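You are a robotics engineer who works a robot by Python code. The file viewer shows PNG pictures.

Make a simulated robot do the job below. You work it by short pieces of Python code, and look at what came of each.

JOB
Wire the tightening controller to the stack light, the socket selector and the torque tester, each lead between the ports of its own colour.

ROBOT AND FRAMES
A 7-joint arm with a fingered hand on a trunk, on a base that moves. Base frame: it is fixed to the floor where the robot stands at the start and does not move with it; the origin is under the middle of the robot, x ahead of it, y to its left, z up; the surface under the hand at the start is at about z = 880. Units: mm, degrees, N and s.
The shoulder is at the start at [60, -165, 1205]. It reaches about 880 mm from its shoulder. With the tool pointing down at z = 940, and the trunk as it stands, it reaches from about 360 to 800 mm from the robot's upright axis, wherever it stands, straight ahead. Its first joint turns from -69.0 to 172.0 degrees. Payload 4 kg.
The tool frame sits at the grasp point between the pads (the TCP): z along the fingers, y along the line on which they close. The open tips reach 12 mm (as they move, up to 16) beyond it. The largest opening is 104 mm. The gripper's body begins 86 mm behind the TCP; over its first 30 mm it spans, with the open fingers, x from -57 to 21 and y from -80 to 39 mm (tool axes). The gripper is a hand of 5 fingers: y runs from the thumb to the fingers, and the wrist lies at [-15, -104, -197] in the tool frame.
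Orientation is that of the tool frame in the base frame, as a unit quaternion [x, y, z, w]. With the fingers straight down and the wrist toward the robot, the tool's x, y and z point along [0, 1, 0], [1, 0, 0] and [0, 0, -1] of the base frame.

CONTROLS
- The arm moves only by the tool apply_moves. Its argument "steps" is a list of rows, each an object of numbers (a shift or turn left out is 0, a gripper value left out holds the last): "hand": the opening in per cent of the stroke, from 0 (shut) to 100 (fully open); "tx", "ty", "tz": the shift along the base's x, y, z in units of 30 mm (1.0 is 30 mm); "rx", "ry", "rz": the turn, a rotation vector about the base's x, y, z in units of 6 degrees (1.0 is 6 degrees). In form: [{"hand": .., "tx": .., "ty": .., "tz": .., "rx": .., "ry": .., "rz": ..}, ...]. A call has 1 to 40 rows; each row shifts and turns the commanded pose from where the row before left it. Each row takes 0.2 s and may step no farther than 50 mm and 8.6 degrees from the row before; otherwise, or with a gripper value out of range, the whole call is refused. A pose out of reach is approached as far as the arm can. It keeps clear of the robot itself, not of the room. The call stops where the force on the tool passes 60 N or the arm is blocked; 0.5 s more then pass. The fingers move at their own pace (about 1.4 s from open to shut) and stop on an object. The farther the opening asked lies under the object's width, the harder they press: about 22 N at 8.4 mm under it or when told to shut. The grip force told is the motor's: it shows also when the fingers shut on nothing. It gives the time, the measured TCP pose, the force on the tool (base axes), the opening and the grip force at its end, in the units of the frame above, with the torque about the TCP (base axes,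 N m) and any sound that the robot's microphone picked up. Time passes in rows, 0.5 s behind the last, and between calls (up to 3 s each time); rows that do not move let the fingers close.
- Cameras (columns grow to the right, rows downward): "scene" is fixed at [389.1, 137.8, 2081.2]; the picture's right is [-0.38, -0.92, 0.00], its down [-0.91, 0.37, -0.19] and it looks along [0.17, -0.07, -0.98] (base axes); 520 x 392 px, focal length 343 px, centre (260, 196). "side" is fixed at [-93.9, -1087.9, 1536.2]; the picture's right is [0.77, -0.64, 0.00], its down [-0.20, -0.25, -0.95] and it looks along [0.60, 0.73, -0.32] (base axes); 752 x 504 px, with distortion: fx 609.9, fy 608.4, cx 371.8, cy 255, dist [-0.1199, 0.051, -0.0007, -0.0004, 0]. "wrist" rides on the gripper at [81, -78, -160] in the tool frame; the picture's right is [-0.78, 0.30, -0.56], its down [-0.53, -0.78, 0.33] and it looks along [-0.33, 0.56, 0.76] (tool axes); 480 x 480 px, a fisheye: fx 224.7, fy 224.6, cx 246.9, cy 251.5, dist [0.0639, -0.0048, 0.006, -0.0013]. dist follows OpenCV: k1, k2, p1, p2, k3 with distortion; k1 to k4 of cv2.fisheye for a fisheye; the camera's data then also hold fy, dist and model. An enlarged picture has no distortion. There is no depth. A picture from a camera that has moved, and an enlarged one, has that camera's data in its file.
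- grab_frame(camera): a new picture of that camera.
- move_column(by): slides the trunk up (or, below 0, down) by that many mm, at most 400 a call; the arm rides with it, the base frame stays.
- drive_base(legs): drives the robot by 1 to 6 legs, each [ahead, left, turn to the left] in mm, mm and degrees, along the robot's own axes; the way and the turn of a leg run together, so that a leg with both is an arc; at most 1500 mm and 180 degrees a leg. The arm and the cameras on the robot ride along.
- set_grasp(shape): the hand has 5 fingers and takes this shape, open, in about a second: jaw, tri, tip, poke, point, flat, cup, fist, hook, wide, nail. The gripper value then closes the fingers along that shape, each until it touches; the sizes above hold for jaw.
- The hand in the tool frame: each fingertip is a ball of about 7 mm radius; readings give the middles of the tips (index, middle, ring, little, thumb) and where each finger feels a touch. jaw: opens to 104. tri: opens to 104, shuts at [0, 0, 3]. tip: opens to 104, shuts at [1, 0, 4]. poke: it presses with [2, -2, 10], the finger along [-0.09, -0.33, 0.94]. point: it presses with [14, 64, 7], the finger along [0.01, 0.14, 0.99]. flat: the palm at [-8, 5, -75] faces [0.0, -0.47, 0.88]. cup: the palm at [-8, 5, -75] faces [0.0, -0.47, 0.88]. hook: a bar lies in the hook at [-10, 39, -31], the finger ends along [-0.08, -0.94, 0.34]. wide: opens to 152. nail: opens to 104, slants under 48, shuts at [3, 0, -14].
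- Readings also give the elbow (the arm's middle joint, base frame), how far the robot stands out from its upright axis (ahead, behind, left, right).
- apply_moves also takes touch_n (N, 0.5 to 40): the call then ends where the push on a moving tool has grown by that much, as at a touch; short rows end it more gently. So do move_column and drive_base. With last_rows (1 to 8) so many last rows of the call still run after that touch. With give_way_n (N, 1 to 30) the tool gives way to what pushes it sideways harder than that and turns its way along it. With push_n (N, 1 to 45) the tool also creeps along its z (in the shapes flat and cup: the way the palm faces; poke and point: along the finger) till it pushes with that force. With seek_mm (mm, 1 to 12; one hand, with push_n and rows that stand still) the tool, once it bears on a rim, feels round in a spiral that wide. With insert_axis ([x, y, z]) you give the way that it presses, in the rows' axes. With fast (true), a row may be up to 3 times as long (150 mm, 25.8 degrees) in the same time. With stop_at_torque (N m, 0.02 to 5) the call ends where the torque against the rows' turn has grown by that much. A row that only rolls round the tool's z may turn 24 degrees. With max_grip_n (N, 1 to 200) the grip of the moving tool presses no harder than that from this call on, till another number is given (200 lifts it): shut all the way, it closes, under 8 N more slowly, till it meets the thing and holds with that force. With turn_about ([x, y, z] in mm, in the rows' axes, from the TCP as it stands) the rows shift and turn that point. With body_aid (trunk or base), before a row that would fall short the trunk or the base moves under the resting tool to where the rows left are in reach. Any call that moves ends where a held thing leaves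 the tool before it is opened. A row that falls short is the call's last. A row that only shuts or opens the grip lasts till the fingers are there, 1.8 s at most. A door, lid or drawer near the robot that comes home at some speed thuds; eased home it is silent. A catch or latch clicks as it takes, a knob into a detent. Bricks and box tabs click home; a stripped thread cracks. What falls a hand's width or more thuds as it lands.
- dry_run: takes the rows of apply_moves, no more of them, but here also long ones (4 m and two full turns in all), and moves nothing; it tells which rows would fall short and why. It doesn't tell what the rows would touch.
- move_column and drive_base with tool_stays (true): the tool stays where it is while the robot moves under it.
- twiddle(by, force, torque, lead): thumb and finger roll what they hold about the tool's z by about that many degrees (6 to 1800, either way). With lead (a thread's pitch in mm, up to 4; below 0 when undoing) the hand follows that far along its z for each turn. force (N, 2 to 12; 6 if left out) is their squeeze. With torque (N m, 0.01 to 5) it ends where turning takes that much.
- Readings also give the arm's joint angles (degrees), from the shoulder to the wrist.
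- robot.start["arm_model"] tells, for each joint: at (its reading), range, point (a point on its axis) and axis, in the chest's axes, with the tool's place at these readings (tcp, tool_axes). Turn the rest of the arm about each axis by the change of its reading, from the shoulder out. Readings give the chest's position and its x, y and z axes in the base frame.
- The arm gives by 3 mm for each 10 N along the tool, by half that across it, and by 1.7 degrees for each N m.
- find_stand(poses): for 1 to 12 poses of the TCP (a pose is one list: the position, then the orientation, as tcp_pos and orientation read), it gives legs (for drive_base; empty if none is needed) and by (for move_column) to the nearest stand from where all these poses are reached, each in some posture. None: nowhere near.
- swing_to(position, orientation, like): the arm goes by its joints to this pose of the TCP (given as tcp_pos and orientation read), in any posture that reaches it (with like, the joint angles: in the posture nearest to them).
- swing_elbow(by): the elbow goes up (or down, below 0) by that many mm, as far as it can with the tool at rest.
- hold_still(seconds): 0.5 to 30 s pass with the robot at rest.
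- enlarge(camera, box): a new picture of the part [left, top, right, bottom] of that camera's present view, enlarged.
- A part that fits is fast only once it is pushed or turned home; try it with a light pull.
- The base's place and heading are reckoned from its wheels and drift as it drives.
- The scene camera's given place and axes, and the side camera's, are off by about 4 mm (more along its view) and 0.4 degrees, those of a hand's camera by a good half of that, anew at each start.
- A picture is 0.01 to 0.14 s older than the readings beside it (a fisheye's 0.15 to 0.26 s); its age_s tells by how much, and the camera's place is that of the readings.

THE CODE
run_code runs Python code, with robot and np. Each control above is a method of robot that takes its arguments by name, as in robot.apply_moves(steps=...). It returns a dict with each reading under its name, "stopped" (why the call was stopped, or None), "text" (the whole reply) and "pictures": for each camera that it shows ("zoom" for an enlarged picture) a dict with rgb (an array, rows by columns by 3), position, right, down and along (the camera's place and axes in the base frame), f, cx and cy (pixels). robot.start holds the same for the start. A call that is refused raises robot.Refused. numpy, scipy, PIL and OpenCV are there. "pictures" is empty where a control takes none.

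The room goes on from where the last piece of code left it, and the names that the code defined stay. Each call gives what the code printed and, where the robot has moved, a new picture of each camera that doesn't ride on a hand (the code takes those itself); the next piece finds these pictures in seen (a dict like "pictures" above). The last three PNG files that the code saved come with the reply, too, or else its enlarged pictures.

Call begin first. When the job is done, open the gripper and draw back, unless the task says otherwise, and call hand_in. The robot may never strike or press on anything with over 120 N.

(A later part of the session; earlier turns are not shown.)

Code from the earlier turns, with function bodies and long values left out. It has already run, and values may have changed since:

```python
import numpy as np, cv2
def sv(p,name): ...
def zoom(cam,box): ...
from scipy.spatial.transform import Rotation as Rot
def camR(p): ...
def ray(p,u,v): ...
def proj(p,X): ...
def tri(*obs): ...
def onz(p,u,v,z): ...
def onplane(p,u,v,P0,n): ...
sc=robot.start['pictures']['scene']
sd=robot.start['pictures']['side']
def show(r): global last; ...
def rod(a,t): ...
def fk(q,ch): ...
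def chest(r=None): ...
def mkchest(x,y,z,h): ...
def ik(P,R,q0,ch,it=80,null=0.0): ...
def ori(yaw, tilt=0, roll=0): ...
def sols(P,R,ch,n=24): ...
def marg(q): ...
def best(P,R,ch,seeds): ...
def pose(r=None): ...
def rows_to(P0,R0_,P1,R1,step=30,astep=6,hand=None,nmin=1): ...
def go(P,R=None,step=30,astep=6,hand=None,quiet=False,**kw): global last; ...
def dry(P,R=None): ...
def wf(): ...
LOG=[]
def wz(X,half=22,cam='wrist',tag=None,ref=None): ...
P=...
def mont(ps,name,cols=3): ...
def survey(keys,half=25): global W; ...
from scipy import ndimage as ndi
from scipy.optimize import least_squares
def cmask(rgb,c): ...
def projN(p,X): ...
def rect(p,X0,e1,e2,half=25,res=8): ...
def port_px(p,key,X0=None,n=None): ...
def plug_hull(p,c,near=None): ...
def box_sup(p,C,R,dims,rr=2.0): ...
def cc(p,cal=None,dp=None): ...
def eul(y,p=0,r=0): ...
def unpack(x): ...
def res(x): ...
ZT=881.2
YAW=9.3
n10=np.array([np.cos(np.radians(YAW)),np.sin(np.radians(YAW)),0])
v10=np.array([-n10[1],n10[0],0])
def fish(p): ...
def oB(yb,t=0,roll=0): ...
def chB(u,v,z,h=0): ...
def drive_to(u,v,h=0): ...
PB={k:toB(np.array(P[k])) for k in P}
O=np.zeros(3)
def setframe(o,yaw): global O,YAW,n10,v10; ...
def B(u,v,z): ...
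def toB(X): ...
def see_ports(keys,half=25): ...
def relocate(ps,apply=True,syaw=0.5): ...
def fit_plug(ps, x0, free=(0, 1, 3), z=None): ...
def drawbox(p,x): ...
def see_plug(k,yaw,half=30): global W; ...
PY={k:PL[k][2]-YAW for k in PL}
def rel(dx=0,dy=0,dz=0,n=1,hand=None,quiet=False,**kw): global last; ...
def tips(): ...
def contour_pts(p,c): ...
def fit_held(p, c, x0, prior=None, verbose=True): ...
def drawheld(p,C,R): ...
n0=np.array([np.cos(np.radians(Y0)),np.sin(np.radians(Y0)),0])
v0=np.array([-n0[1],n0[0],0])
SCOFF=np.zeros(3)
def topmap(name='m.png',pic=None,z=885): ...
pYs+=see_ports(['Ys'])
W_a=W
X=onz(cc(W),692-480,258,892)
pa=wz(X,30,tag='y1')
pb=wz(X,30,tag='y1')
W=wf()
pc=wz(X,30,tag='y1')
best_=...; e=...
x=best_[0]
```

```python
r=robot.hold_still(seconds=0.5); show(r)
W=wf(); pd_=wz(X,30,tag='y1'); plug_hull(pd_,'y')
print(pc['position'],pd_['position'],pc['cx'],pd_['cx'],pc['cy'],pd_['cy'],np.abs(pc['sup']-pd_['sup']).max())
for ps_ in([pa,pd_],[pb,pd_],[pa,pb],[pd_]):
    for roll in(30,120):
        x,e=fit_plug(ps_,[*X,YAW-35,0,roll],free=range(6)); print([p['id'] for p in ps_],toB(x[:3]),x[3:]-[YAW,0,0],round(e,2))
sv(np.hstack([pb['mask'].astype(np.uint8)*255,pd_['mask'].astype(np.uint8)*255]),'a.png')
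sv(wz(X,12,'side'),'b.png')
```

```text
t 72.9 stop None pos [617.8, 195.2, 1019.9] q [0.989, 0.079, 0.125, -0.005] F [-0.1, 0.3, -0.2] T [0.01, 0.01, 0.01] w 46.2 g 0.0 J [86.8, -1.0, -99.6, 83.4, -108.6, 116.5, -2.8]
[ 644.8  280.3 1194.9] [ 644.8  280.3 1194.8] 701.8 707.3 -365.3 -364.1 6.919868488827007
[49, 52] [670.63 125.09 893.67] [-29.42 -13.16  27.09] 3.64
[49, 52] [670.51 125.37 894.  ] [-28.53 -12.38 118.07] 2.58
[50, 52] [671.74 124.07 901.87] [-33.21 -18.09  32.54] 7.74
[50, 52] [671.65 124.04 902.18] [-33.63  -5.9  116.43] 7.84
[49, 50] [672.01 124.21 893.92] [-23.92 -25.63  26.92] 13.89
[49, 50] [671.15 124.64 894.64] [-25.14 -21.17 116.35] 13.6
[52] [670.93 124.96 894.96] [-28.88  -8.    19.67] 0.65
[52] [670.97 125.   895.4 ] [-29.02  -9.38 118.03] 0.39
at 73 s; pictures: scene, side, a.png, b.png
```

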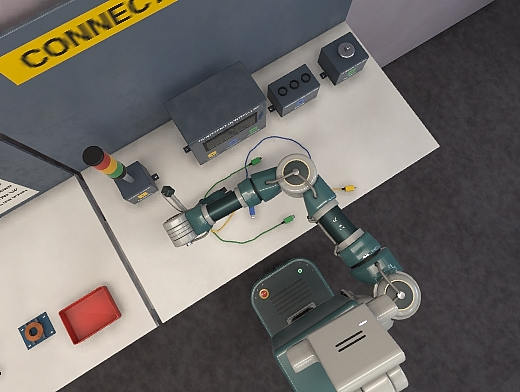

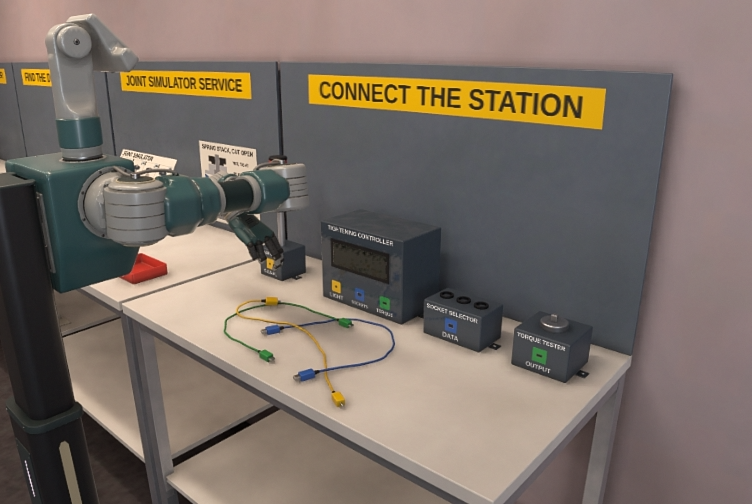

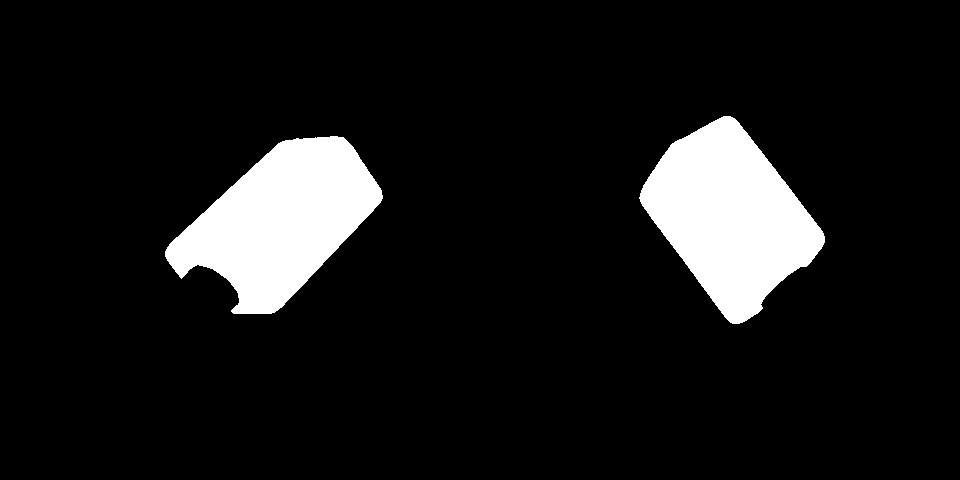

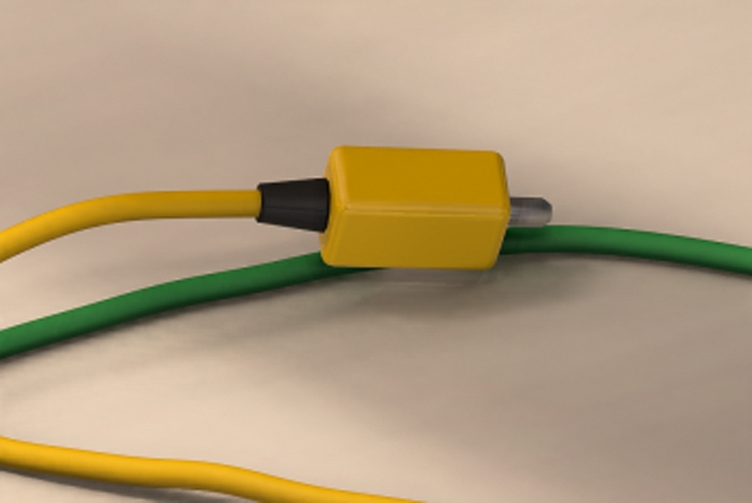

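```python
y1x=fit_plug([pd_],[*X,YAW-29,-9,118],free=range(6))[0]; PB['y1']=toB(y1x[:3]); PY['y1']=y1x[3]-YAW
r=go(B(620,-80,1030),oB(10,15))
r=robot.move_column(by=30); show(r)
r=drive_to(125,205)
r=robot.hold_still(seconds=0.5); last=r
cmd=np.zeros(3); rowsl=[]
for d in [(0,0,0),(0,0,-5),(0,0,-5),(0,0,-5),(5,0,0),(5,0,0),(-5,0,0),(0,-5,0),(0,-5,0),(0,5,0)]:
    r=rel(*d,quiet=True); cmd+=d; r=robot.hold_still(seconds=0.5); last=r
    pp_=see_ports(['Yc'])
    tp,tR=pose(); f_=fk(last['joint angles'],chest())
    Xp=onplane(cc(pp_[0]),*pp_[0]['uv'],P['Yc'],n10)
    q=cc(pp_[0]); dcam=np.linalg.solve(camR(q),ray(q,*pp_[0]['uv'])[1])
    rowsl.append((cmd.copy(),tp,tR,f_[0],f_[1],dcam,q['position'],camR(q)))
c0=rowsl[0]
Xp=onplane(cc(pp_[0]),*pp_[0]['uv'],P['Yc'],n10)
for c in rowsl:
    pred=np.linalg.solve(c0[7],Xp-(c0[6]+c[0])); dist=np.linalg.norm(pred); pred/=dist
    pred2=np.linalg.solve(c[7],Xp-c[6]); pred2/=np.linalg.norm(pred2)
    print(c[0],'read',c[1]-c0[1]-c[0],Rot.from_matrix(c[2]@c0[2].T).as_rotvec(degrees=True),'fk',c[3]-c0[3]-c[0],'img-cmd',(c[5]-pred)*dist,'img-read',(c[5]-pred2)*dist)
```

```text
t 74.7 stop None pos [625.7, 22.6, 1031.0] q [0.977, 0.168, 0.128, -0.024] F [0.0, 0.9, 0.5] T [0.01, 0.02, 0.01] w 46.2 g 0.1 J [107.0, 25.5, -120.0, 116.0, -106.4, 97.0, -6.4]
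t 75.8 stop None pos [625.9, 23.5, 1061.4] q [0.977, 0.168, 0.127, -0.024] F [0.4, 0.1, 0.4] T [0.01, -0.02, -0.02] w 46.2 g 0.0 J [107.0, 25.7, -120.0, 116.1, -106.4, 97.1, -6.3]
[[2.2343637868027013, 179.821607950575, 0]]
t 77.8 stop None pos [598.1, 198.3, 1060.8] q [0.977, 0.169, 0.128, -0.024] F [0.7, 0.0, -0.1] T [0.02, -0.01, -0.03] w 46.2 g 0.1 J [107.1, 25.6, -120.0, 116.1, -106.4, 97.1, -6.3]
[97.5, 223.9, 9.1] [98.4, 221.3, 1307.6] [518.0, 240.0, 240.0, 372.0]
[0. 0. 0.] read [0. 0. 0.] [0. 0. 0.] fk [0. 0. 0.] img-cmd [-1.33 -0.66 -0.75] img-read [-1.33 -0.66 -0.75]
[ 0.  0. -5.] read [-1.2 -1.6  2.1] [0. 0. 0.] fk [-0.73  0.13  0.44] img-cmd [-1.76 -0.63 -0.96] img-read [-0.68 -0.77 -0.47]
[  0.   0. -10.] read [-2.   0.2  0.9] [0. 0. 0.] fk [0.17 1.32 0.09] img-cmd [-0.5  -1.1  -0.45] img-read [-0.74 -1.22 -0.59]
[  0.   0. -15.] read [-0.7  0.9  0.7] [0. 0. 0.] fk [-0.18  0.67 -0.54] img-cmd [-1.16 -1.23 -0.8 ] img-read [-1.5  -0.58 -0.83]
[  5.   0. -15.] read [-1.8  0.4  0.7] [0. 0. 0.] fk [-0.66  0.74 -0.1 ] img-cmd [-1.19 -1.32 -0.81] img-read [-0.33 -1.33 -0.41]
[ 10.   0. -15.] read [-1.3 -0.2  0.8] [0. 0. 0.] fk [-1.56  1.03 -0.54] img-cmd [-1.43 -1.78 -0.98] img-read [ 0.2  -1.66 -0.21]
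[  5.   0. -15.] read [-1.1 -0.2  0.7] [0. 0. 0.] fk [-0.91  0.88  0.33] img-cmd [-0.73 -1.47 -0.63] img-read [-0.12 -1.51 -0.34]
[  5.  -5. -15.] read [-2.2  0.5  3.3] [0. 0. 0.] fk [-0.77  1.45  2.43] img-cmd [-0.95 -0.97 -0.63] img-read [-0.58 -1.31 -0.52]
[  5. -10. -15.] read [-1.6  0.6  0.7] [0. 0. 0.] fk [-0.99  1.04  0.75] img-cmd [-0.99 -1.05 -0.67] img-read [-0.22 -1.19 -0.32]
[  5.  -5. -15.] read [-1.   0.   1.5] [0. 0. 0.] fk [-0.36  0.57  0.73] img-cmd [-1.08 -1.08 -0.72] img-read [-0. -0.  0.]
at 89 s; pictures: scene, side, 197_zoom.png, 201_zoom.png, 205_zoom.png
```

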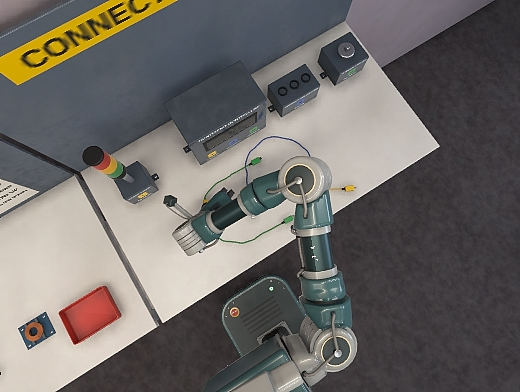

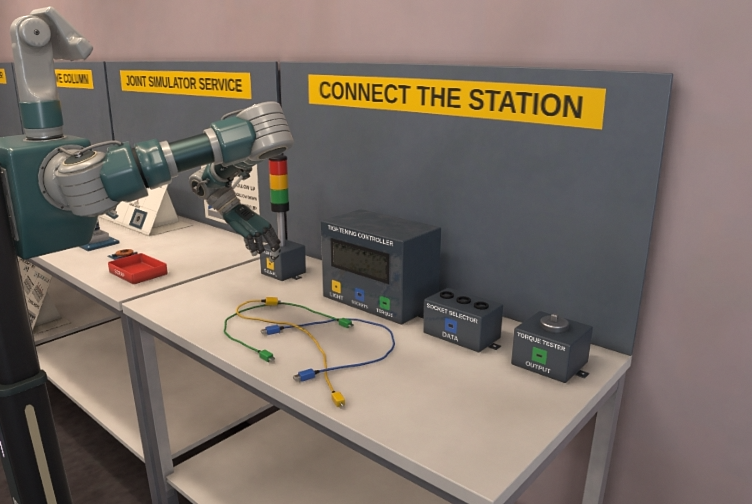

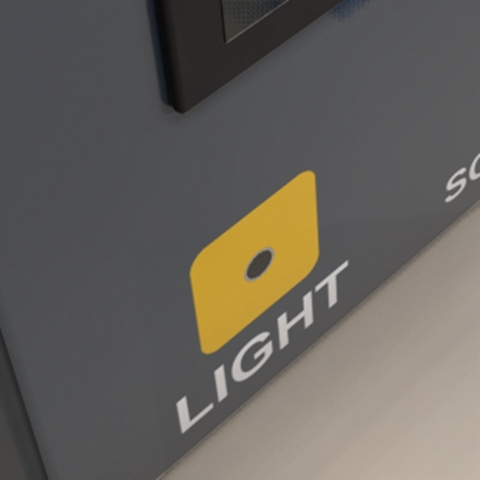

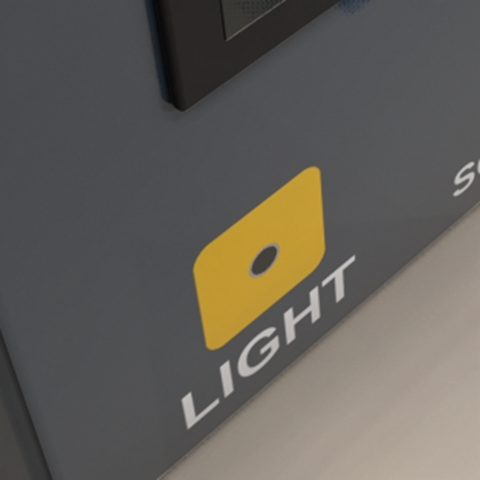

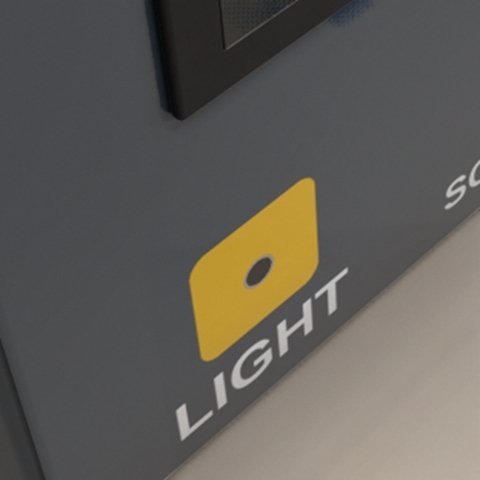

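```python
import os,glob
# camera mount in the tool frame, from all wrist pictures so far
Ms=[(p['tcp'][1].T@(p['position']-p['tcp'][0]),p['tcp'][1].T@camR(p)) for p in LOG if np.linalg.norm(p['position']-p['tcp'][0])<220]
MP=np.median([m[0] for m in Ms],0); MR=Rot.from_matrix([m[1] for m in Ms]).mean().as_matrix(); print(MP,np.std([m[0] for m in Ms],0),MR)
class S: pass
def rawpose(r=None):
    r=r or last
    return np.array(r['tcp_pos'],float),Rot.from_quat(r['orientation']).as_matrix()
def reset():
    S.P,S.R=rawpose(); S.dp=[np.zeros(3)]; S.dr=[np.zeros(3)]
def pose(r=None):
    return S.P+np.mean(S.dp[-6:],0),Rot.from_rotvec(np.mean(S.dr[-5:],0)).as_matrix()@S.R
def run(rows,quiet=False,**kw):
    global last
    r=robot.apply_moves(steps=rows,**kw); last=r
    rot=False;mv=False
    for w_ in rows:
        d=30*np.array([w_.get('tx',0),w_.get('ty',0),w_.get('tz',0)]); S.P=S.P+d; mv|=np.abs(d).max()>0
        rv=6*np.array([w_.get('rx',0),w_.get('ry',0),w_.get('rz',0)]); S.R=Rot.from_rotvec(rv,degrees=True).as_matrix()@S.R; rot|=np.abs(rv).max()>0.3
    p_,R_=rawpose(); dp=p_-S.P; dr=Rot.from_matrix(R_@S.R.T).as_rotvec()
    special=any(k in kw for k in('push_n','give_way_n','seek_mm'))
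    if r['stopped'] or special or np.linalg.norm(dp-np.mean(S.dp[-6:],0))>5 or np.degrees(np.linalg.norm(dr))>2:
        if not r['stopped'] and not special: print('!! off the command by',dp,np.degrees(dr), [l for l in r['text'].split('\n')[-3:]])
        S.P=p_; S.dp=[np.zeros(3)]
        if np.degrees(np.linalg.norm(dr))>1.5 or rot: S.R=R_; S.dr=[np.zeros(3)]
    else:
        if mv: S.dp.append(dp)
        if rot: S.dr.append(dr)
    if not quiet or r['stopped']: show(r)
    return r
def show(r):
    global last
    last=r; p_,R_=rawpose(r); e=Rot.from_matrix(eul(-YAW)@R_@np.diag([1,-1,-1.])).as_euler('ZXY',degrees=True)
    print('t',r['time_s'],'B',toB(p_).round(1),'yaw/roll/tilt',(e*[1,1,-1]).round(1),'Fb',(eul(-YAW)@r['contact_force']).round(1),'w',r['width'],'g',r['grasp_force'],'J',np.round(r['joint angles']).astype(int),('STOP '+r['stopped'][:90]) if r['stopped'] else '',r.get('sound') or '')
def go(Pt,R=None,step=25,astep=5,hand=None,quiet=False,**kw):
    P0,R0_=pose()
    if R is None:R=R0_
    rows=rows_to(P0,R0_,Pt,R,step,astep,hand)
    for i in range(0,len(rows),40):
        r=run(rows[i:i+40],quiet=quiet,**kw)
        if r['stopped']: break
    return r
def rel(dx=0,dy=0,dz=0,n=1,hand=None,quiet=False,**kw):
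    # shifts in the bench frame
    d=dx*n10+dy*v10+np.array([0,0,dz])
    row={'tx':d[0]/30/n,'ty':d[1]/30/n,'tz':d[2]/30/n}
    if hand is not None: row['hand']=hand
    return run([{k:float(v) for k,v in row.items()} for i in range(n)],quiet=quiet,**kw)
def fixcam(p):
    tp,tR=pose(); p['tcp']=(tp,tR); p['rawpos']=p['position']; p['position']=tp+tR@MP; p['right'],p['down'],p['along']=(tR@MR).T
    return p
def wf():
    global last
    last=robot.hold_still(seconds=0.5)
    return fixcam(robot.grab_frame(camera='wrist')['pictures']['wrist'])
def wz(X,half=22,cam='wrist',tag=None):
    p0=cc(W) if cam=='wrist' else {'side':sd,'scene':sc}[cam]
    u,v=proj(p0,X); h,w_=p0['rgb'].shape[:2]; hx=half*w_/h
    b=[int(round(x)) for x in [max(u-hx,0),max(v-half,0),min(u+hx,w_),min(v+half,h)]]
    p=zoom(cam,b); p['tcp']=pose(); p['tag']=tag; LOG.append(p); p['id']=len(LOG)-1
    if cam=='wrist': fixcam(p)
    return p
reset()
rel(0,0,-10,quiet=True); rel(5,0,-10,quiet=True)
ps=see_ports(['Yc','Bc','Gc'])
r=go(B(640,100,1000),oB(20,15)); ps+=see_ports(['Yc','Bc','Gc'])
r=go(B(630,140,980),oB(-29,14,8),hand=32); ps+=see_ports(['Yc','Bc','Gc'])
relocate(ps)
p=wz(P['y1'],30,tag='y1'); plug_hull(p,'y')
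x,e=fit_plug([p],[*P['y1'],YAW-29,-9,118],free=[0,1,3,4,5]); print(toB(x[:3]),x[3:]-[YAW,0,0],round(e,2))
sv(np.hstack([W['rgb'],drawbox(p,x)]),'a.png')
```

```text
[  80.92  -77.96 -159.64] [0.77 0.89 0.59] [[-0.78 -0.54 -0.33]
 [ 0.3  -0.78  0.56]
 [-0.56  0.33  0.76]]
t 91.5 B [640.   99.1 998.7] yaw/roll/tilt [20.3 -0.  15.1] Fb [-0.1  0.4  0. ] w 46.2 g 0.0 J [ 101   25 -125  113 -119   89  -11]  
t 94.4 B [632.  140.6 980.3] yaw/roll/tilt [-29.3   7.9  14.2] Fb [0.8 0.3 0.3] w 33.3 g 0.1 J [  92   16 -113   92  -93   99   21]  
shift [-4.47 -1.12 -0.06  0.28] res [0.79 0.81 0.85 0.27 0.34 0.41 1.07 1.   0.95]
[672.15 126.79 895.4 ] [-29.25  -9.76 117.2 ] 0.48
at 95 s; pictures: scene, side, a.png
```

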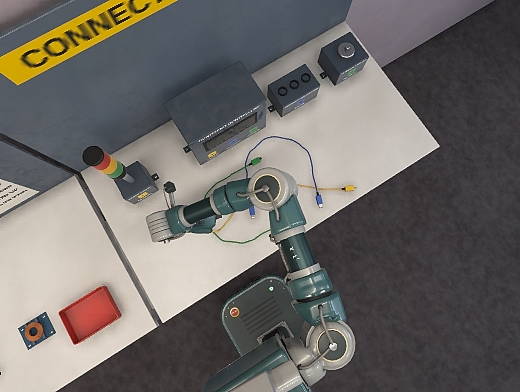

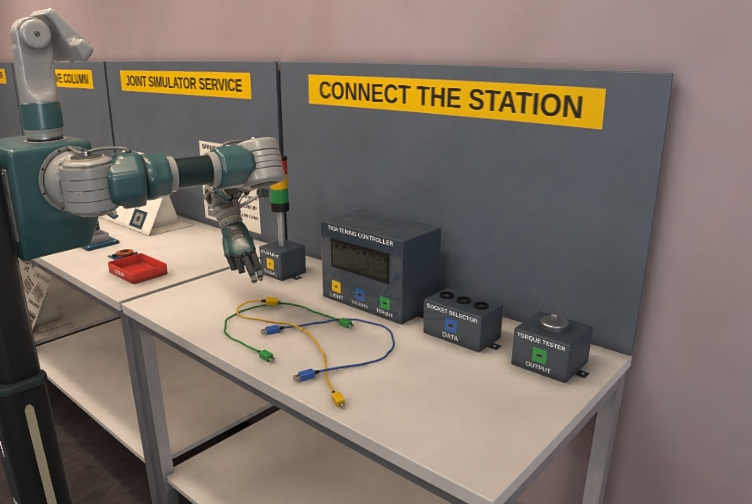

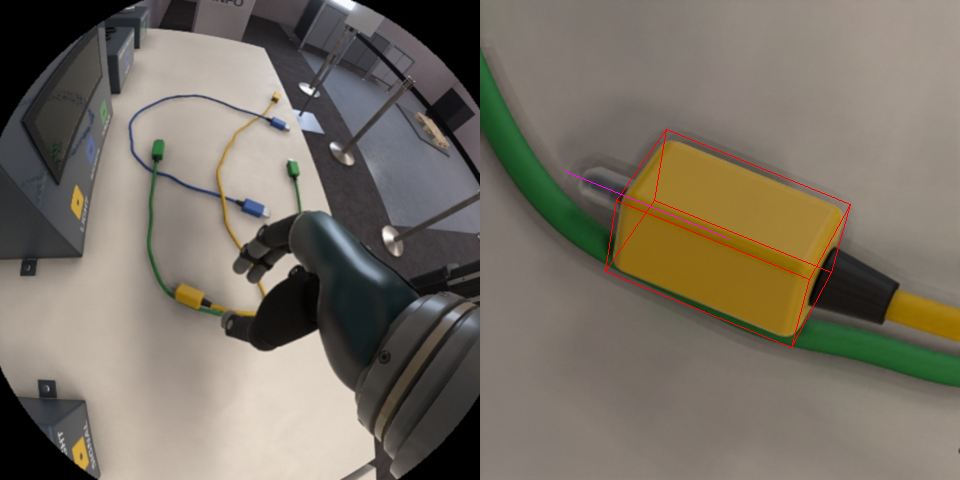

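```python
y1x=x.copy(); Rg=oB(-29.3,14,12); ax=eul(*x[3:])[:,0]
G=x[:3]-2*ax-Rg@[0,0,3.5]
r=go(G+[0,0,30],Rg,hand=30)
W=wf(); p=wz(x[:3],40,tag='y1'); plug_hull(p,'y')
x,e=fit_plug([p],x,free=[0,1]); print(toB(x[:3]),e)
G=x[:3]-2*ax-Rg@[0,0,3.5]
r=go(G+[0,0,12],Rg)
r=go(G,Rg,step=2,touch_n=2.5); tips()
W=wf(); p1=wz(x[:3],45,tag='y1')
sv(np.hstack([p1['rgb'],wz(x[:3],15,'side')['rgb'][:480]]),'a.png')
```

```text
t 96.0 B [668.7 126.6 929.9] yaw/roll/tilt [-29.5  11.9  14. ] Fb [-1.1  0.3  0.2] w 32.4 g 0.0 J [  87   17 -115   86  -99   91   16]  
[673.87 127.12 895.4 ] 2.7099329901885865
t 97.2 B [671.7 127.5 912.1] yaw/roll/tilt [-29.5  11.9  14. ] Fb [ 0.  -0.6  0. ] w 32.4 g 0.0 J [  85   16 -116   83 -100   90   16]  
t 99.1 B [671.6 127.4 899.4] yaw/roll/tilt [-29.5  11.9  14.1] Fb [-0.8 -0.7  0.4] w 32.4 g 0.1 J [  84   16 -116   82 -101   89   16]  
[[7.9, 22.7, 4.2], [-8.4, 22.8, 4.4], [-26.4, -7.1, -55.7], [-35.8, -8.1, -62.4], [0.1, -23.0, 2.5]] None
at 100 s; pictures: scene, side, a.png
```

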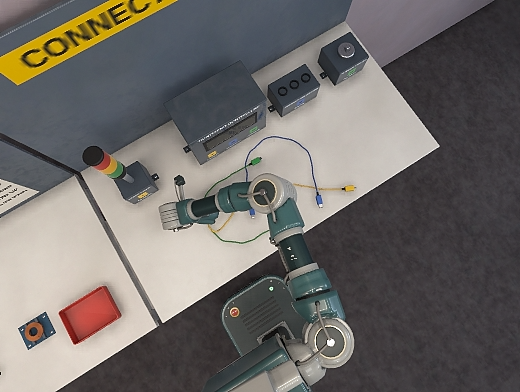

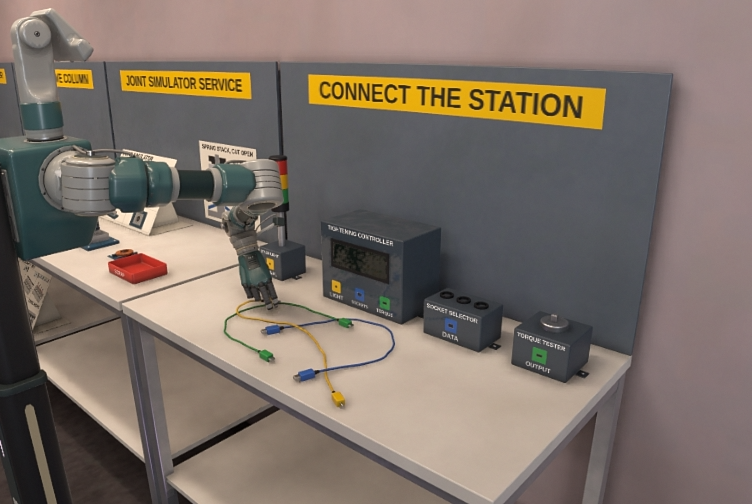

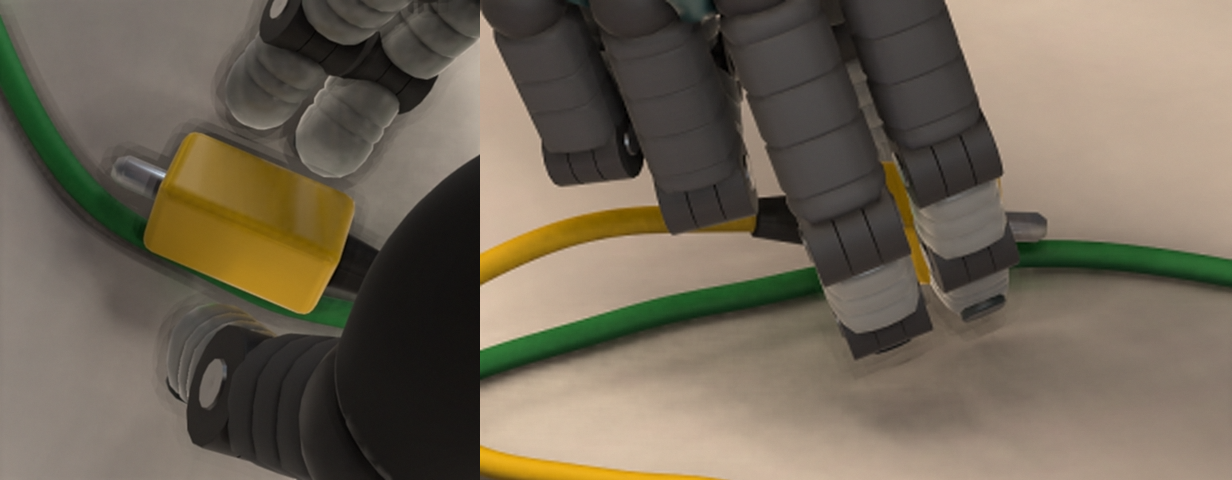

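```python
tp,tR=pose(); C0=tR.T@(x[:3]-tp); Rh0=tR.T@eul(x[3],x[4],12+90); print(C0)
rel(hand=20,quiet=True); r=rel(hand=0); tips()
W=wf(); p1=wz(pose()[0],45,tag='y1'); C,Rh=fit_held(p1,'y',(C0,Rh0)); i1=drawheld(p1,C,Rh)
r=rel(dz=35,n=5); tips()
W=wf(); p2=wz(pose()[0],45,tag='y1'); C,Rh=fit_held(p2,'y',(C0,Rh0))
sv(np.hstack([i1,drawheld(p2,C,Rh),wz(pose()[0],15,'side')['rgb'][:480]]),'a.png')
print('axis in tool',Rh[:,0],'tilt',np.degrees(np.arcsin(Rh[2,0])))
```

```text
[1.61 0.08 4.22]
t 101.7 B [672.2 127.9 899.2] yaw/roll/tilt [-29.5  11.9  14. ] Fb [-0.8  1.3 -0.5] w 13.2 g 21.5 J [  84   16 -116   82 -101   89   16]  
[[8.3, 15.1, 4.5], [-9.5, 13.5, 4.1], [-25.5, -7.0, -55.5], [-36.8, -7.9, -63.8], [0.0, -12.9, 2.4]] [[9.3, 9.5, 3.2], [-8.5, 8.0, 2.9], None, None, [0.5, -8.0, 4.0]]
held [1.17 1.27 3.53] rot [8.62 1.36 0.35] rms 1.52
t 103.7 B [671.1 128.2 934.2] yaw/roll/tilt [-29.5  11.9  14. ] Fb [ 0.1 -0.   0. ] w 11.9 g 22.0 J [  87   17 -115   85  -98   92   16]  
[[8.6, 13.3, 3.4], [-9.2, 12.7, 3.5], [-25.6, -5.1, -65.8], [-37.6, -4.8, -70.1], [-0.7, -12.0, 3.0]] [[8.9, 8.9, 2.2], [-10.0, 7.3, 2.7], None, None, [-0.9, -8.1, 3.8]]
held [0.75 1.36 3.84] rot [ 6.85  0.97 -0.37] rms 1.53
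axis in tool [ 0.92 -0.02  0.38] tilt 22.634037484955282
at 104 s; pictures: scene, side, a.png
```

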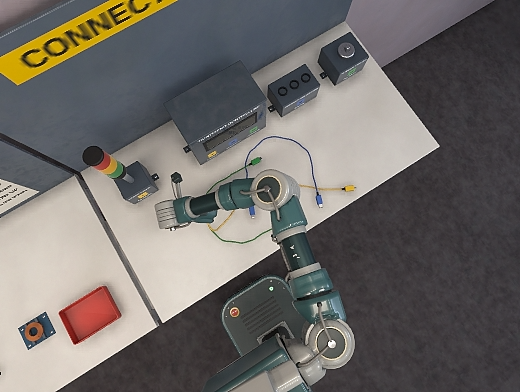

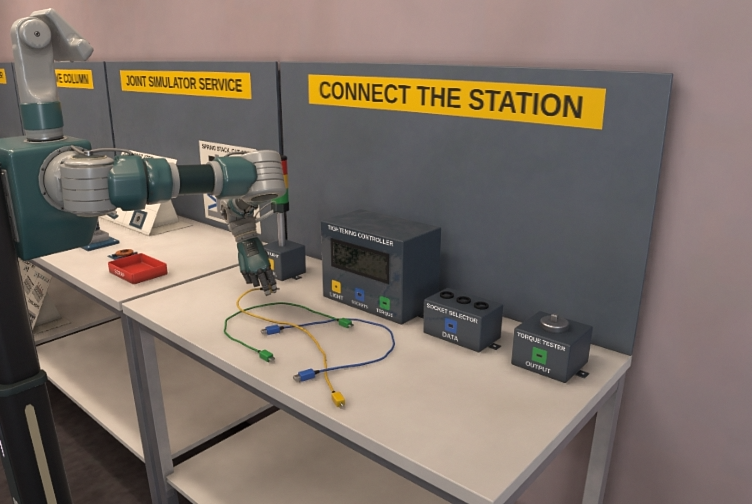

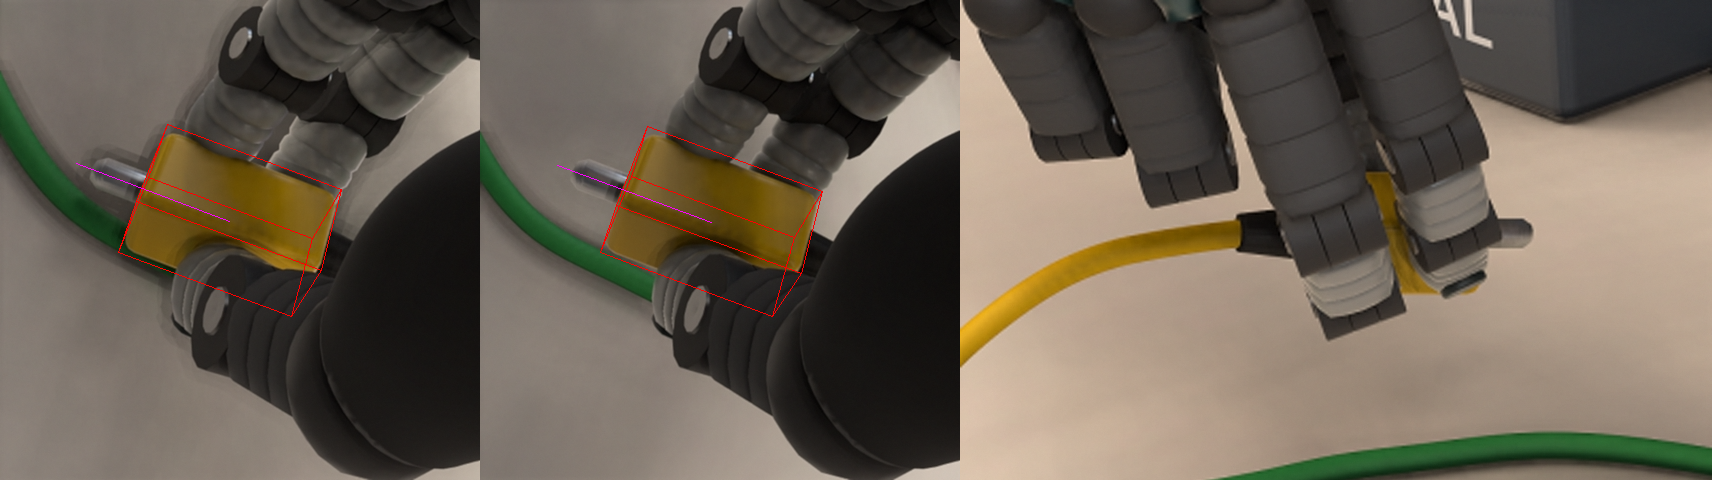

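```python
def aim(Rh,roll=None):
    # hand orientation that puts the plug axis on the port axis
    if roll is None: return eul(YAW)@Rh.T
    a=Rh[:,0]; R=oB(0,23,roll); cur=R@a; rv=np.cross(cur,n10); ang=np.arcsin(np.linalg.norm(rv))
    return Rot.from_rotvec(rv/np.linalg.norm(rv)*ang).as_matrix()@R
r=go(B(670,110,945),aim(Rh,5),step=15)
r=drive_to(125,375); reset()
topmap()
```

```text
t 105.9 B [669.5 110.7 945.8] yaw/roll/tilt [-1.   5.2 22.7] Fb [-0.1 -0.1  1.2] w 11.9 g 22.5 J [  91   19 -124  100 -117   88    8]  
[[-13.392606862848059, 169.94783965413964, 0]]
t 108.0 B [658.4 282.6 945.4] yaw/roll/tilt [-1.1  5.1 22.7] Fb [-0.5  0.2 -0.3] w 11.9 g 21.9 J [  91   19 -124  100 -117   88    8]  
[54.0, 390.6, 9.1] [58.9, 389.8, 1314.6] [557.0, 240.0, 240.0, 335.0]
at 108 s; pictures: scene, side, m.png
```

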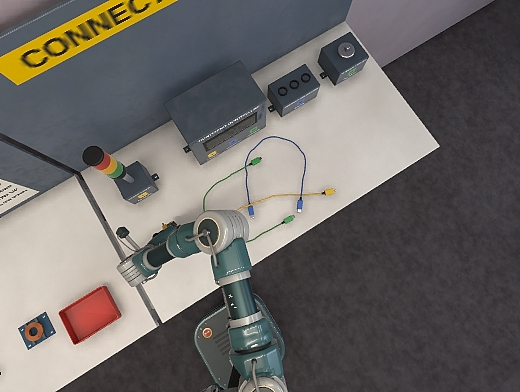

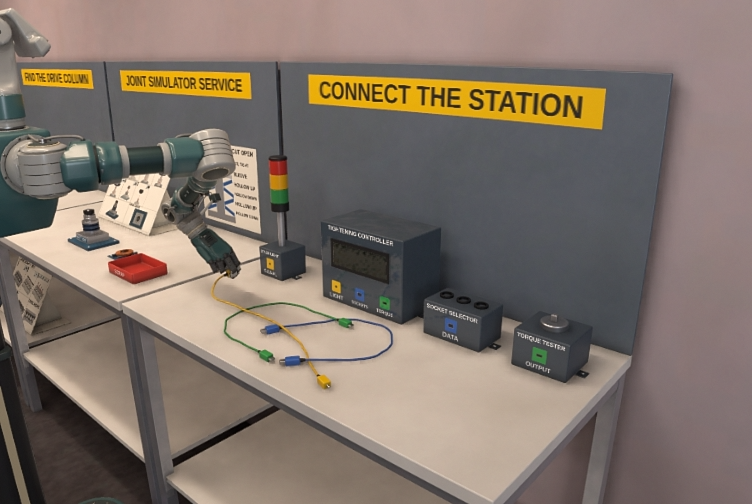

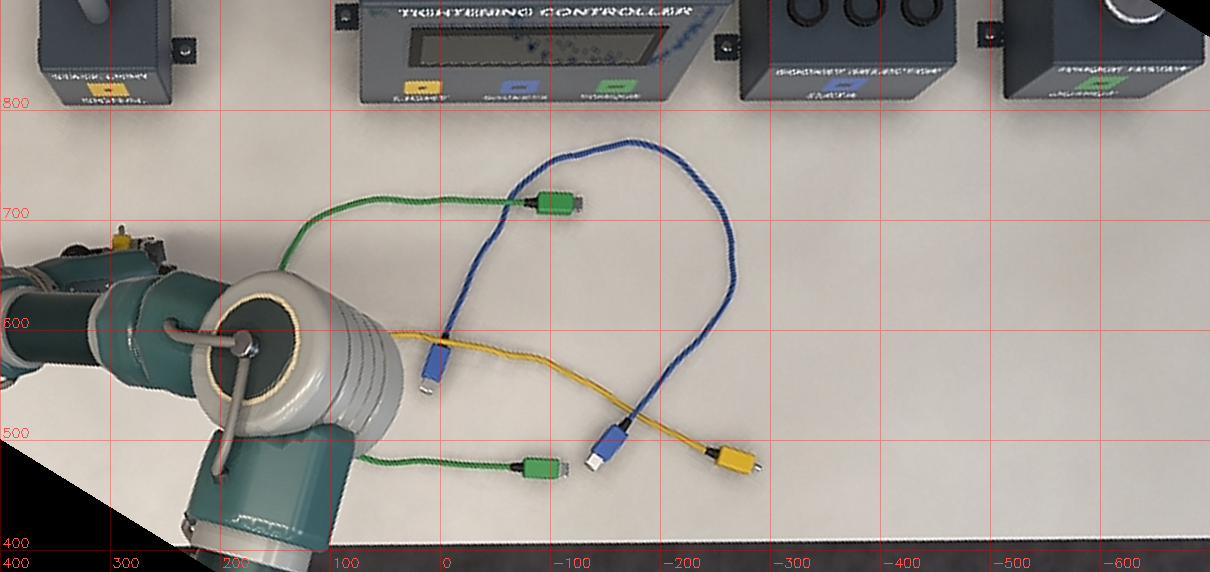

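```python
Ri=aim(Rh,5)
ps=see_ports(['Ys'],30)
rel(20,-25,25,n=3); ps+=see_ports(['Ys'],30)
rel(25,40,-20,n=3); ps+=see_ports(['Ys'],30)
rel(35,-10,-15,n=3); ps+=see_ports(['Ys'],30)
X,e=tri(*[(cc(p),*p['uv']) for p in ps]); print(toB(X),e,[np.round(p['patch'],1) for p in ps])
ph=wz(pose()[0]+[8,0,0],45,tag='y1'); C,Rh=fit_held(ph,'y',(C,Rh))
sv(np.hstack([W['rgb'],drawheld(ph,C,Rh),ps[-1]['rgb']]),'a.png')
sv(wz(P['Ys']+[-20,0,0],25,'side'),'b.png')
```

```text
t 109.5 B [679.  255.4 970.3] yaw/roll/tilt [-1.1  5.1 22.7] Fb [0.4 0.6 0.5] w 11.9 g 22.4 J [  94   23 -124  100 -116   88    3]  
t 111.0 B [703.6 296.2 950.9] yaw/roll/tilt [-1.2  5.1 22.7] Fb [ 0.  -0.3  0.4] w 11.8 g 22.7 J [  90   15 -122   89 -115   87    1]  
t 112.9 B [738.9 286.8 936.2] yaw/roll/tilt [-1.3  5.3 22.7] Fb [ 0.9 -0.6 -1.1] w 11.5 g 22.1 J [  88   14 -123   80 -116   83   -5]  
[809.93 294.76 922.86] [0.54 0.54] [array([30.8, 31. , -0.1, -0.4]), array([30.4, 30.6,  0. , -0.6])]
held [0.72 1.81 5.26] rot [ 0.05 -1.59  0.99] rms 2.9
at 114 s; pictures: scene, side, a.png, b.png
```

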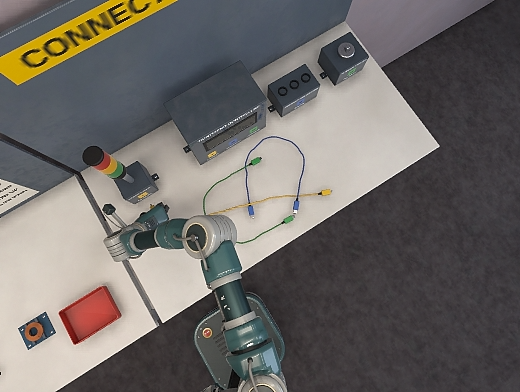

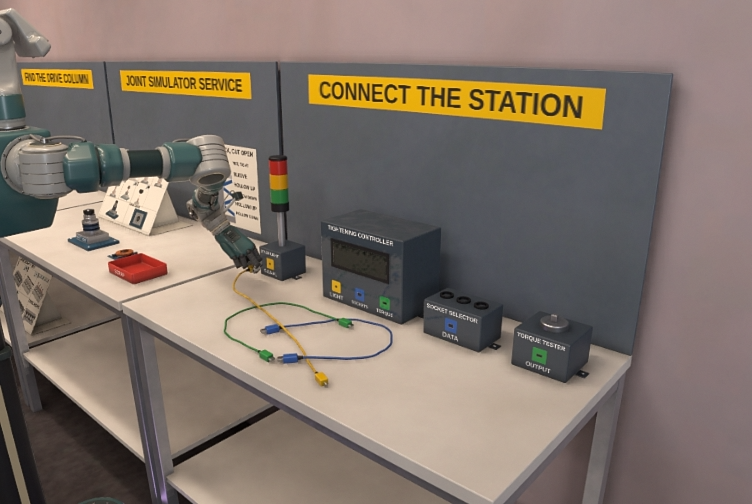

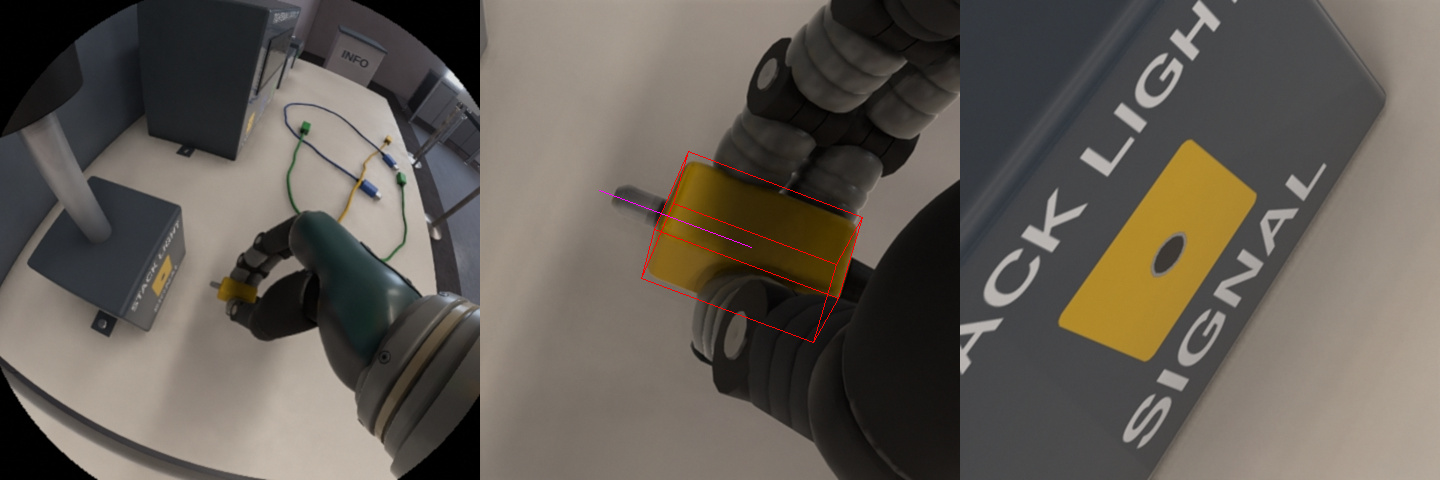

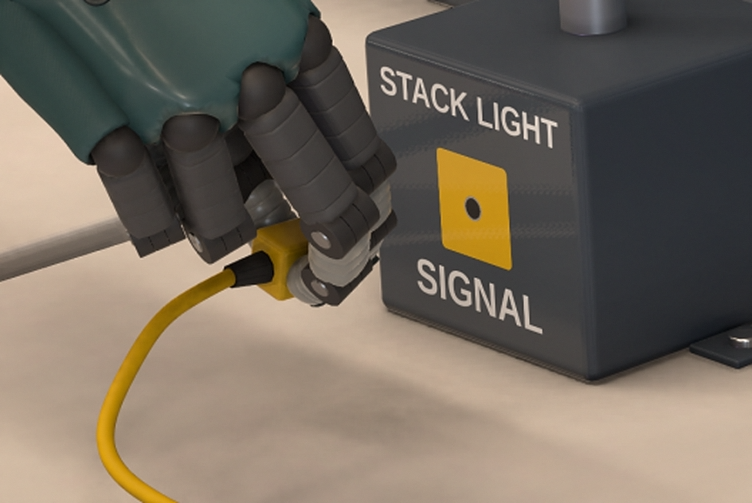

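```python
def cmask(rgb,c):
    hsv=cv2.cvtColor(cv2.GaussianBlur(rgb,(3,3),0),cv2.COLOR_RGB2HSV).astype(float); h,s,v=hsv[...,0],hsv[...,1],hsv[...,2]
    c=c.lower()
    if c=='y': return (h>14)&(h<32)&(s>115)&(v>42)
    if c=='g': return (h>42)&(h<82)&(s>62)&(v>32)
    if c=='b': return (h>102)&(h<122)&(s>78)&(v>40)
def patch_hull(p,key,X0):
    q=cc(p); e1=-v10; e2=np.array([0,0,-1.])
    im,g=rect(q,X0,e1,e2,36,8); m=cmask(im,key[0])
    if key[0]=='B': m&=im[...,2]>0.72*np.percentile(im[...,2][m],70)
    else: m&=im[...,1]>0.6*np.percentile(im[...,1][m],70)
    m=ndi.binary_opening(m,iterations=3); lab,nn=ndi.label(m); k=1+np.argmax(ndi.sum(m,lab,range(1,nn+1))); m=lab==k
    ys,xs=np.nonzero(m); h=cv2.convexHull(np.c_[xs,ys].astype(np.int32))[:,0,:]
    X=X0+g[h[:,0]][:,None]*e1+g[h[:,1]][:,None]*e2
    return projN(q,X)[0]
def solve_port(ps,key,X0,zs=0.8):
    X0=np.array(X0,float)
    for it in range(2):
        for p in ps:
            q=cc(p); p['uv']=port_px(q,key,X0); p['patch']=q['patch']; p['ph']=patch_hull(p,key,X0)
        def f(y):
            n=eul(YAW+y[3])[:,0]; e1=np.array([n[1],-n[0],0]); out=[[(y[2]-O[2]-926.1)/zs]]
            for p in ps:
                q=cc(p); o,d=ray(q,*p['uv']); e=(y[:3]-o)-d*((y[:3]-o)@d); out.append(e/0.4)
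                H=np.array([onplane(q,*uv,y[:3],n) for uv in p['ph']]); a=H@e1; b=H[:,2]
                d1=np.ptp(a+b)-np.ptp(a-b)
                out.append([(np.ptp(a)-y[4])/0.25,(np.ptp(b)-y[4])/0.5,d1/0.6])
            out.append([(y[4]-33.2)/0.3])
            return np.concatenate(out)
        s=least_squares(f,np.r_[X0,0,33.2],loss='soft_l1'); X0=s.x[:3]
    print(key,'bench',toB(X0),'yaw',s.x[3].round(2),'size',s.x[4].round(2),'cost',round(s.cost,1),[np.round(p['patch'][:2],1) for p in ps])
    return X0,s.x[3]
ps=[p for p in LOG if p['tag']=='Ys'][-4:]
XP,dy=solve_port(ps,'Ys',B(809,294,925))
XP2,_=solve_port(ps,'Ys',XP,zs=10)
C,Rh=fit_held(ph,'y',(np.array([0.7,0.8,3.8]),Rh))
# facing from the box's bottom edge
q=cc(ps[-1]); a=onz(q,1385-960,100,ZT+3); b=onz(q,1148-960,478,ZT+3); d=toB(b)-toB(a); print(toB(a),toB(b),np.degrees(np.arctan2(-d[0],d[1])))
sv(np.hstack([drawheld(ph,C,Rh),np.dstack([ph['mask'].astype(np.uint8)*255]*3)]),'a.png')
```

```text
Ys bench [808.59 294.32 925.37] yaw 0.23 size 32.26 cost 11.4 [array([32.2, 32.5]), array([32.1, 32.4]), array([32.4, 32.2]), array([31.6, 31.4])]
Ys bench [809.6  293.93 923.23] yaw 0.22 size 32.54 cost 9.8 [array([32.5, 32.5]), array([32.4, 32.6]), array([32.6, 32.6]), array([32.1, 31.9])]
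held [1.27 1.26 4.14] rot [-2.99  2.03 -1.86] rms 1.57
[799.79 244.86 884.1 ] [806.13 311.01 884.1 ] -5.471089001883462
at 114 s; pictures: a.png
```

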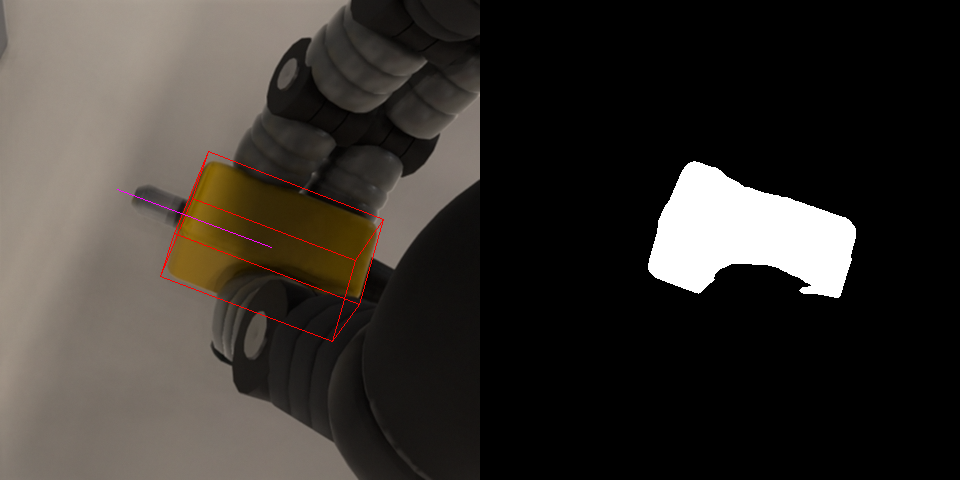

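```python
def grid(im,step=80):
    im=im.copy(); o=im.copy()
    for k in range(0,im.shape[0],step): cv2.line(o,(k,0),(k,im.shape[0]),(255,0,0),1); cv2.line(o,(0,k),(im.shape[1],k),(255,0,0),1)
    return cv2.addWeighted(im,0.6,o,0.4,0)
pe=wz(B(808,294,890),60,tag='edge')
i1,_=rect(cc(pe),B(808,294,ZT+1.5),-v10,-n10,60,4)
i2,_=rect(cc(pe),B(808,294,ZT+100),-v10,-n10,60,4)
Xs=808*n0+290*v0+np.array([0,0,883])+SCOFF
pz=wz(Xs,22,'scene'); i3,_=rect(pz,Xs,-v0,-n0,60,4)
sv(np.hstack([pe['rgb'],grid(i1,40),grid(i3,40)]),'a.png')
```

```text
at 114 s; pictures: a.png
```

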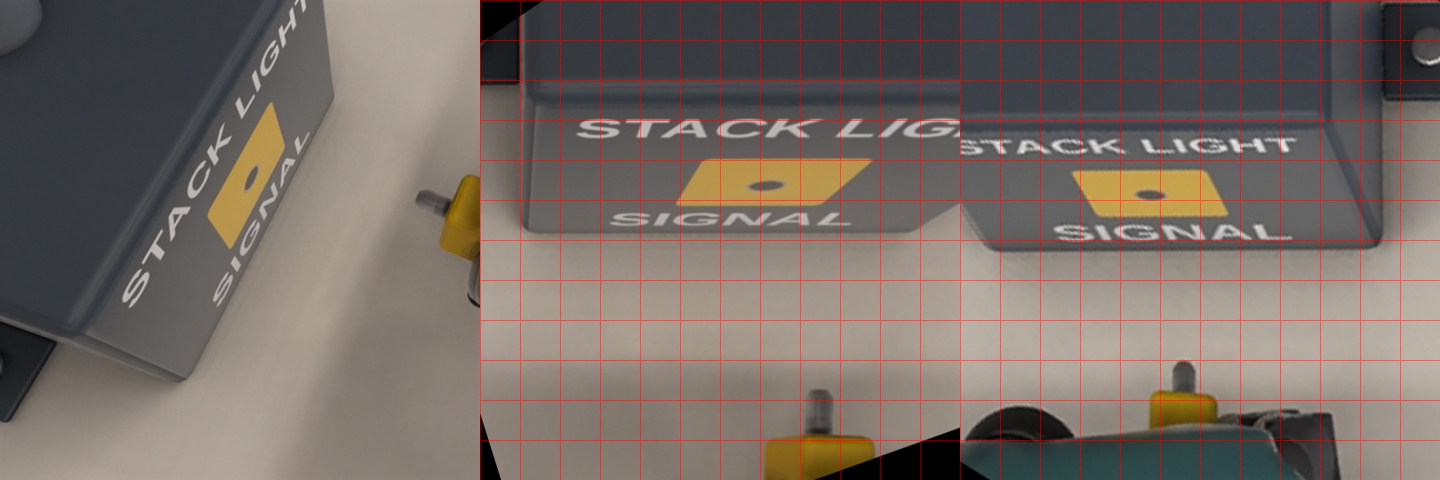

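```python
XP=B(809.2,294.1,924.4)
def place(XP,dist,C,Rh,R=None,**kw):
    R=pose()[1] if R is None else R
    cen=XP-(R@Rh[:,0])*0-n10*dist
    return go(cen-R@C,R,**kw)
def check(XP,key,C,Rh,tipl,name='a.png',refit=True):
    global W
    W=wf(); ph=wz(pose()[0]+n10*6,42,tag=key)
    if refit: C,Rh=fit_held(ph,key[0].lower(),(C,Rh),prior=[1,1,1])
    pz=wz(XP-n10*6,22,tag=key); q=cc(pz); tp,tR=pose()
    tipX=tp+tR@(C+Rh[:,0]*(15.9+tipl)); axis=tR@Rh[:,0]
    print('tip',toB(tipX),'port',toB(XP),'axis',eul(-YAW)@axis, 'plug roll',round(np.degrees(np.arcsin((tR@Rh[:,1])[2])),1))
    im,g=rect(q,XP-n10*6,-v10,-n10,20,12)
    im2,g=rect(q,XP,-v10,np.array([0,0,-1.]),20,12)
    for m in(im,): 
        cv2.line(m,(240,0),(240,479),(255,0,0),1); cv2.line(m,(0,168),(479,168),(255,0,0),1)
    cv2.line(im2,(240,0),(240,479),(255,0,0),1); cv2.line(im2,(0,240),(479,240),(255,0,0),1)
    Xs=XP-n10*10; Xt=toB(Xs); sv(np.hstack([drawheld(ph,C,Rh),im,im2]),name)
    return C,Rh,pz
Ri=aim(Rh,5)
place(XP,15.9+9.5+14,C,Rh,Ri,step=10)
place(XP,15.9+9.5+6,C,Rh,Ri,step=4,touch_n=3)
C,Rh,pz=check(XP,'Ys',C,Rh,9.5)
Xs=803*n0+289*v0+np.array([0,0,926])+SCOFF
sv(np.hstack([wz(Xs,12,'scene')['rgb'],wz(Xs,12,'side')['rgb'][:392]]),'b.png')
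```

```text
t 115.2 B [767.  295.1 926.6] yaw/roll/tilt [-0.9  5.2 22.4] Fb [-0.5  0.1 -0.6] w 11.6 g 22.1 J [  84   12 -119   71 -118   83  -11]  
t 116.5 B [774.6 294.1 927.1] yaw/roll/tilt [-0.9  5.2 22.4] Fb [ 0.5 -0.4  0.1] w 11.6 g 21.6 J [  84   11 -118   69 -117   82  -12]  
held [1.78 0.54 3.22] rot [ 2.67 -1.69  2.39] rms 1.74
tip [803.25 294.12 924.59] port [809.2 294.1 924.4] axis [ 1.   -0.02 -0.03] plug roll 78.2
at 117 s; pictures: scene, side, a.png, b.png
```

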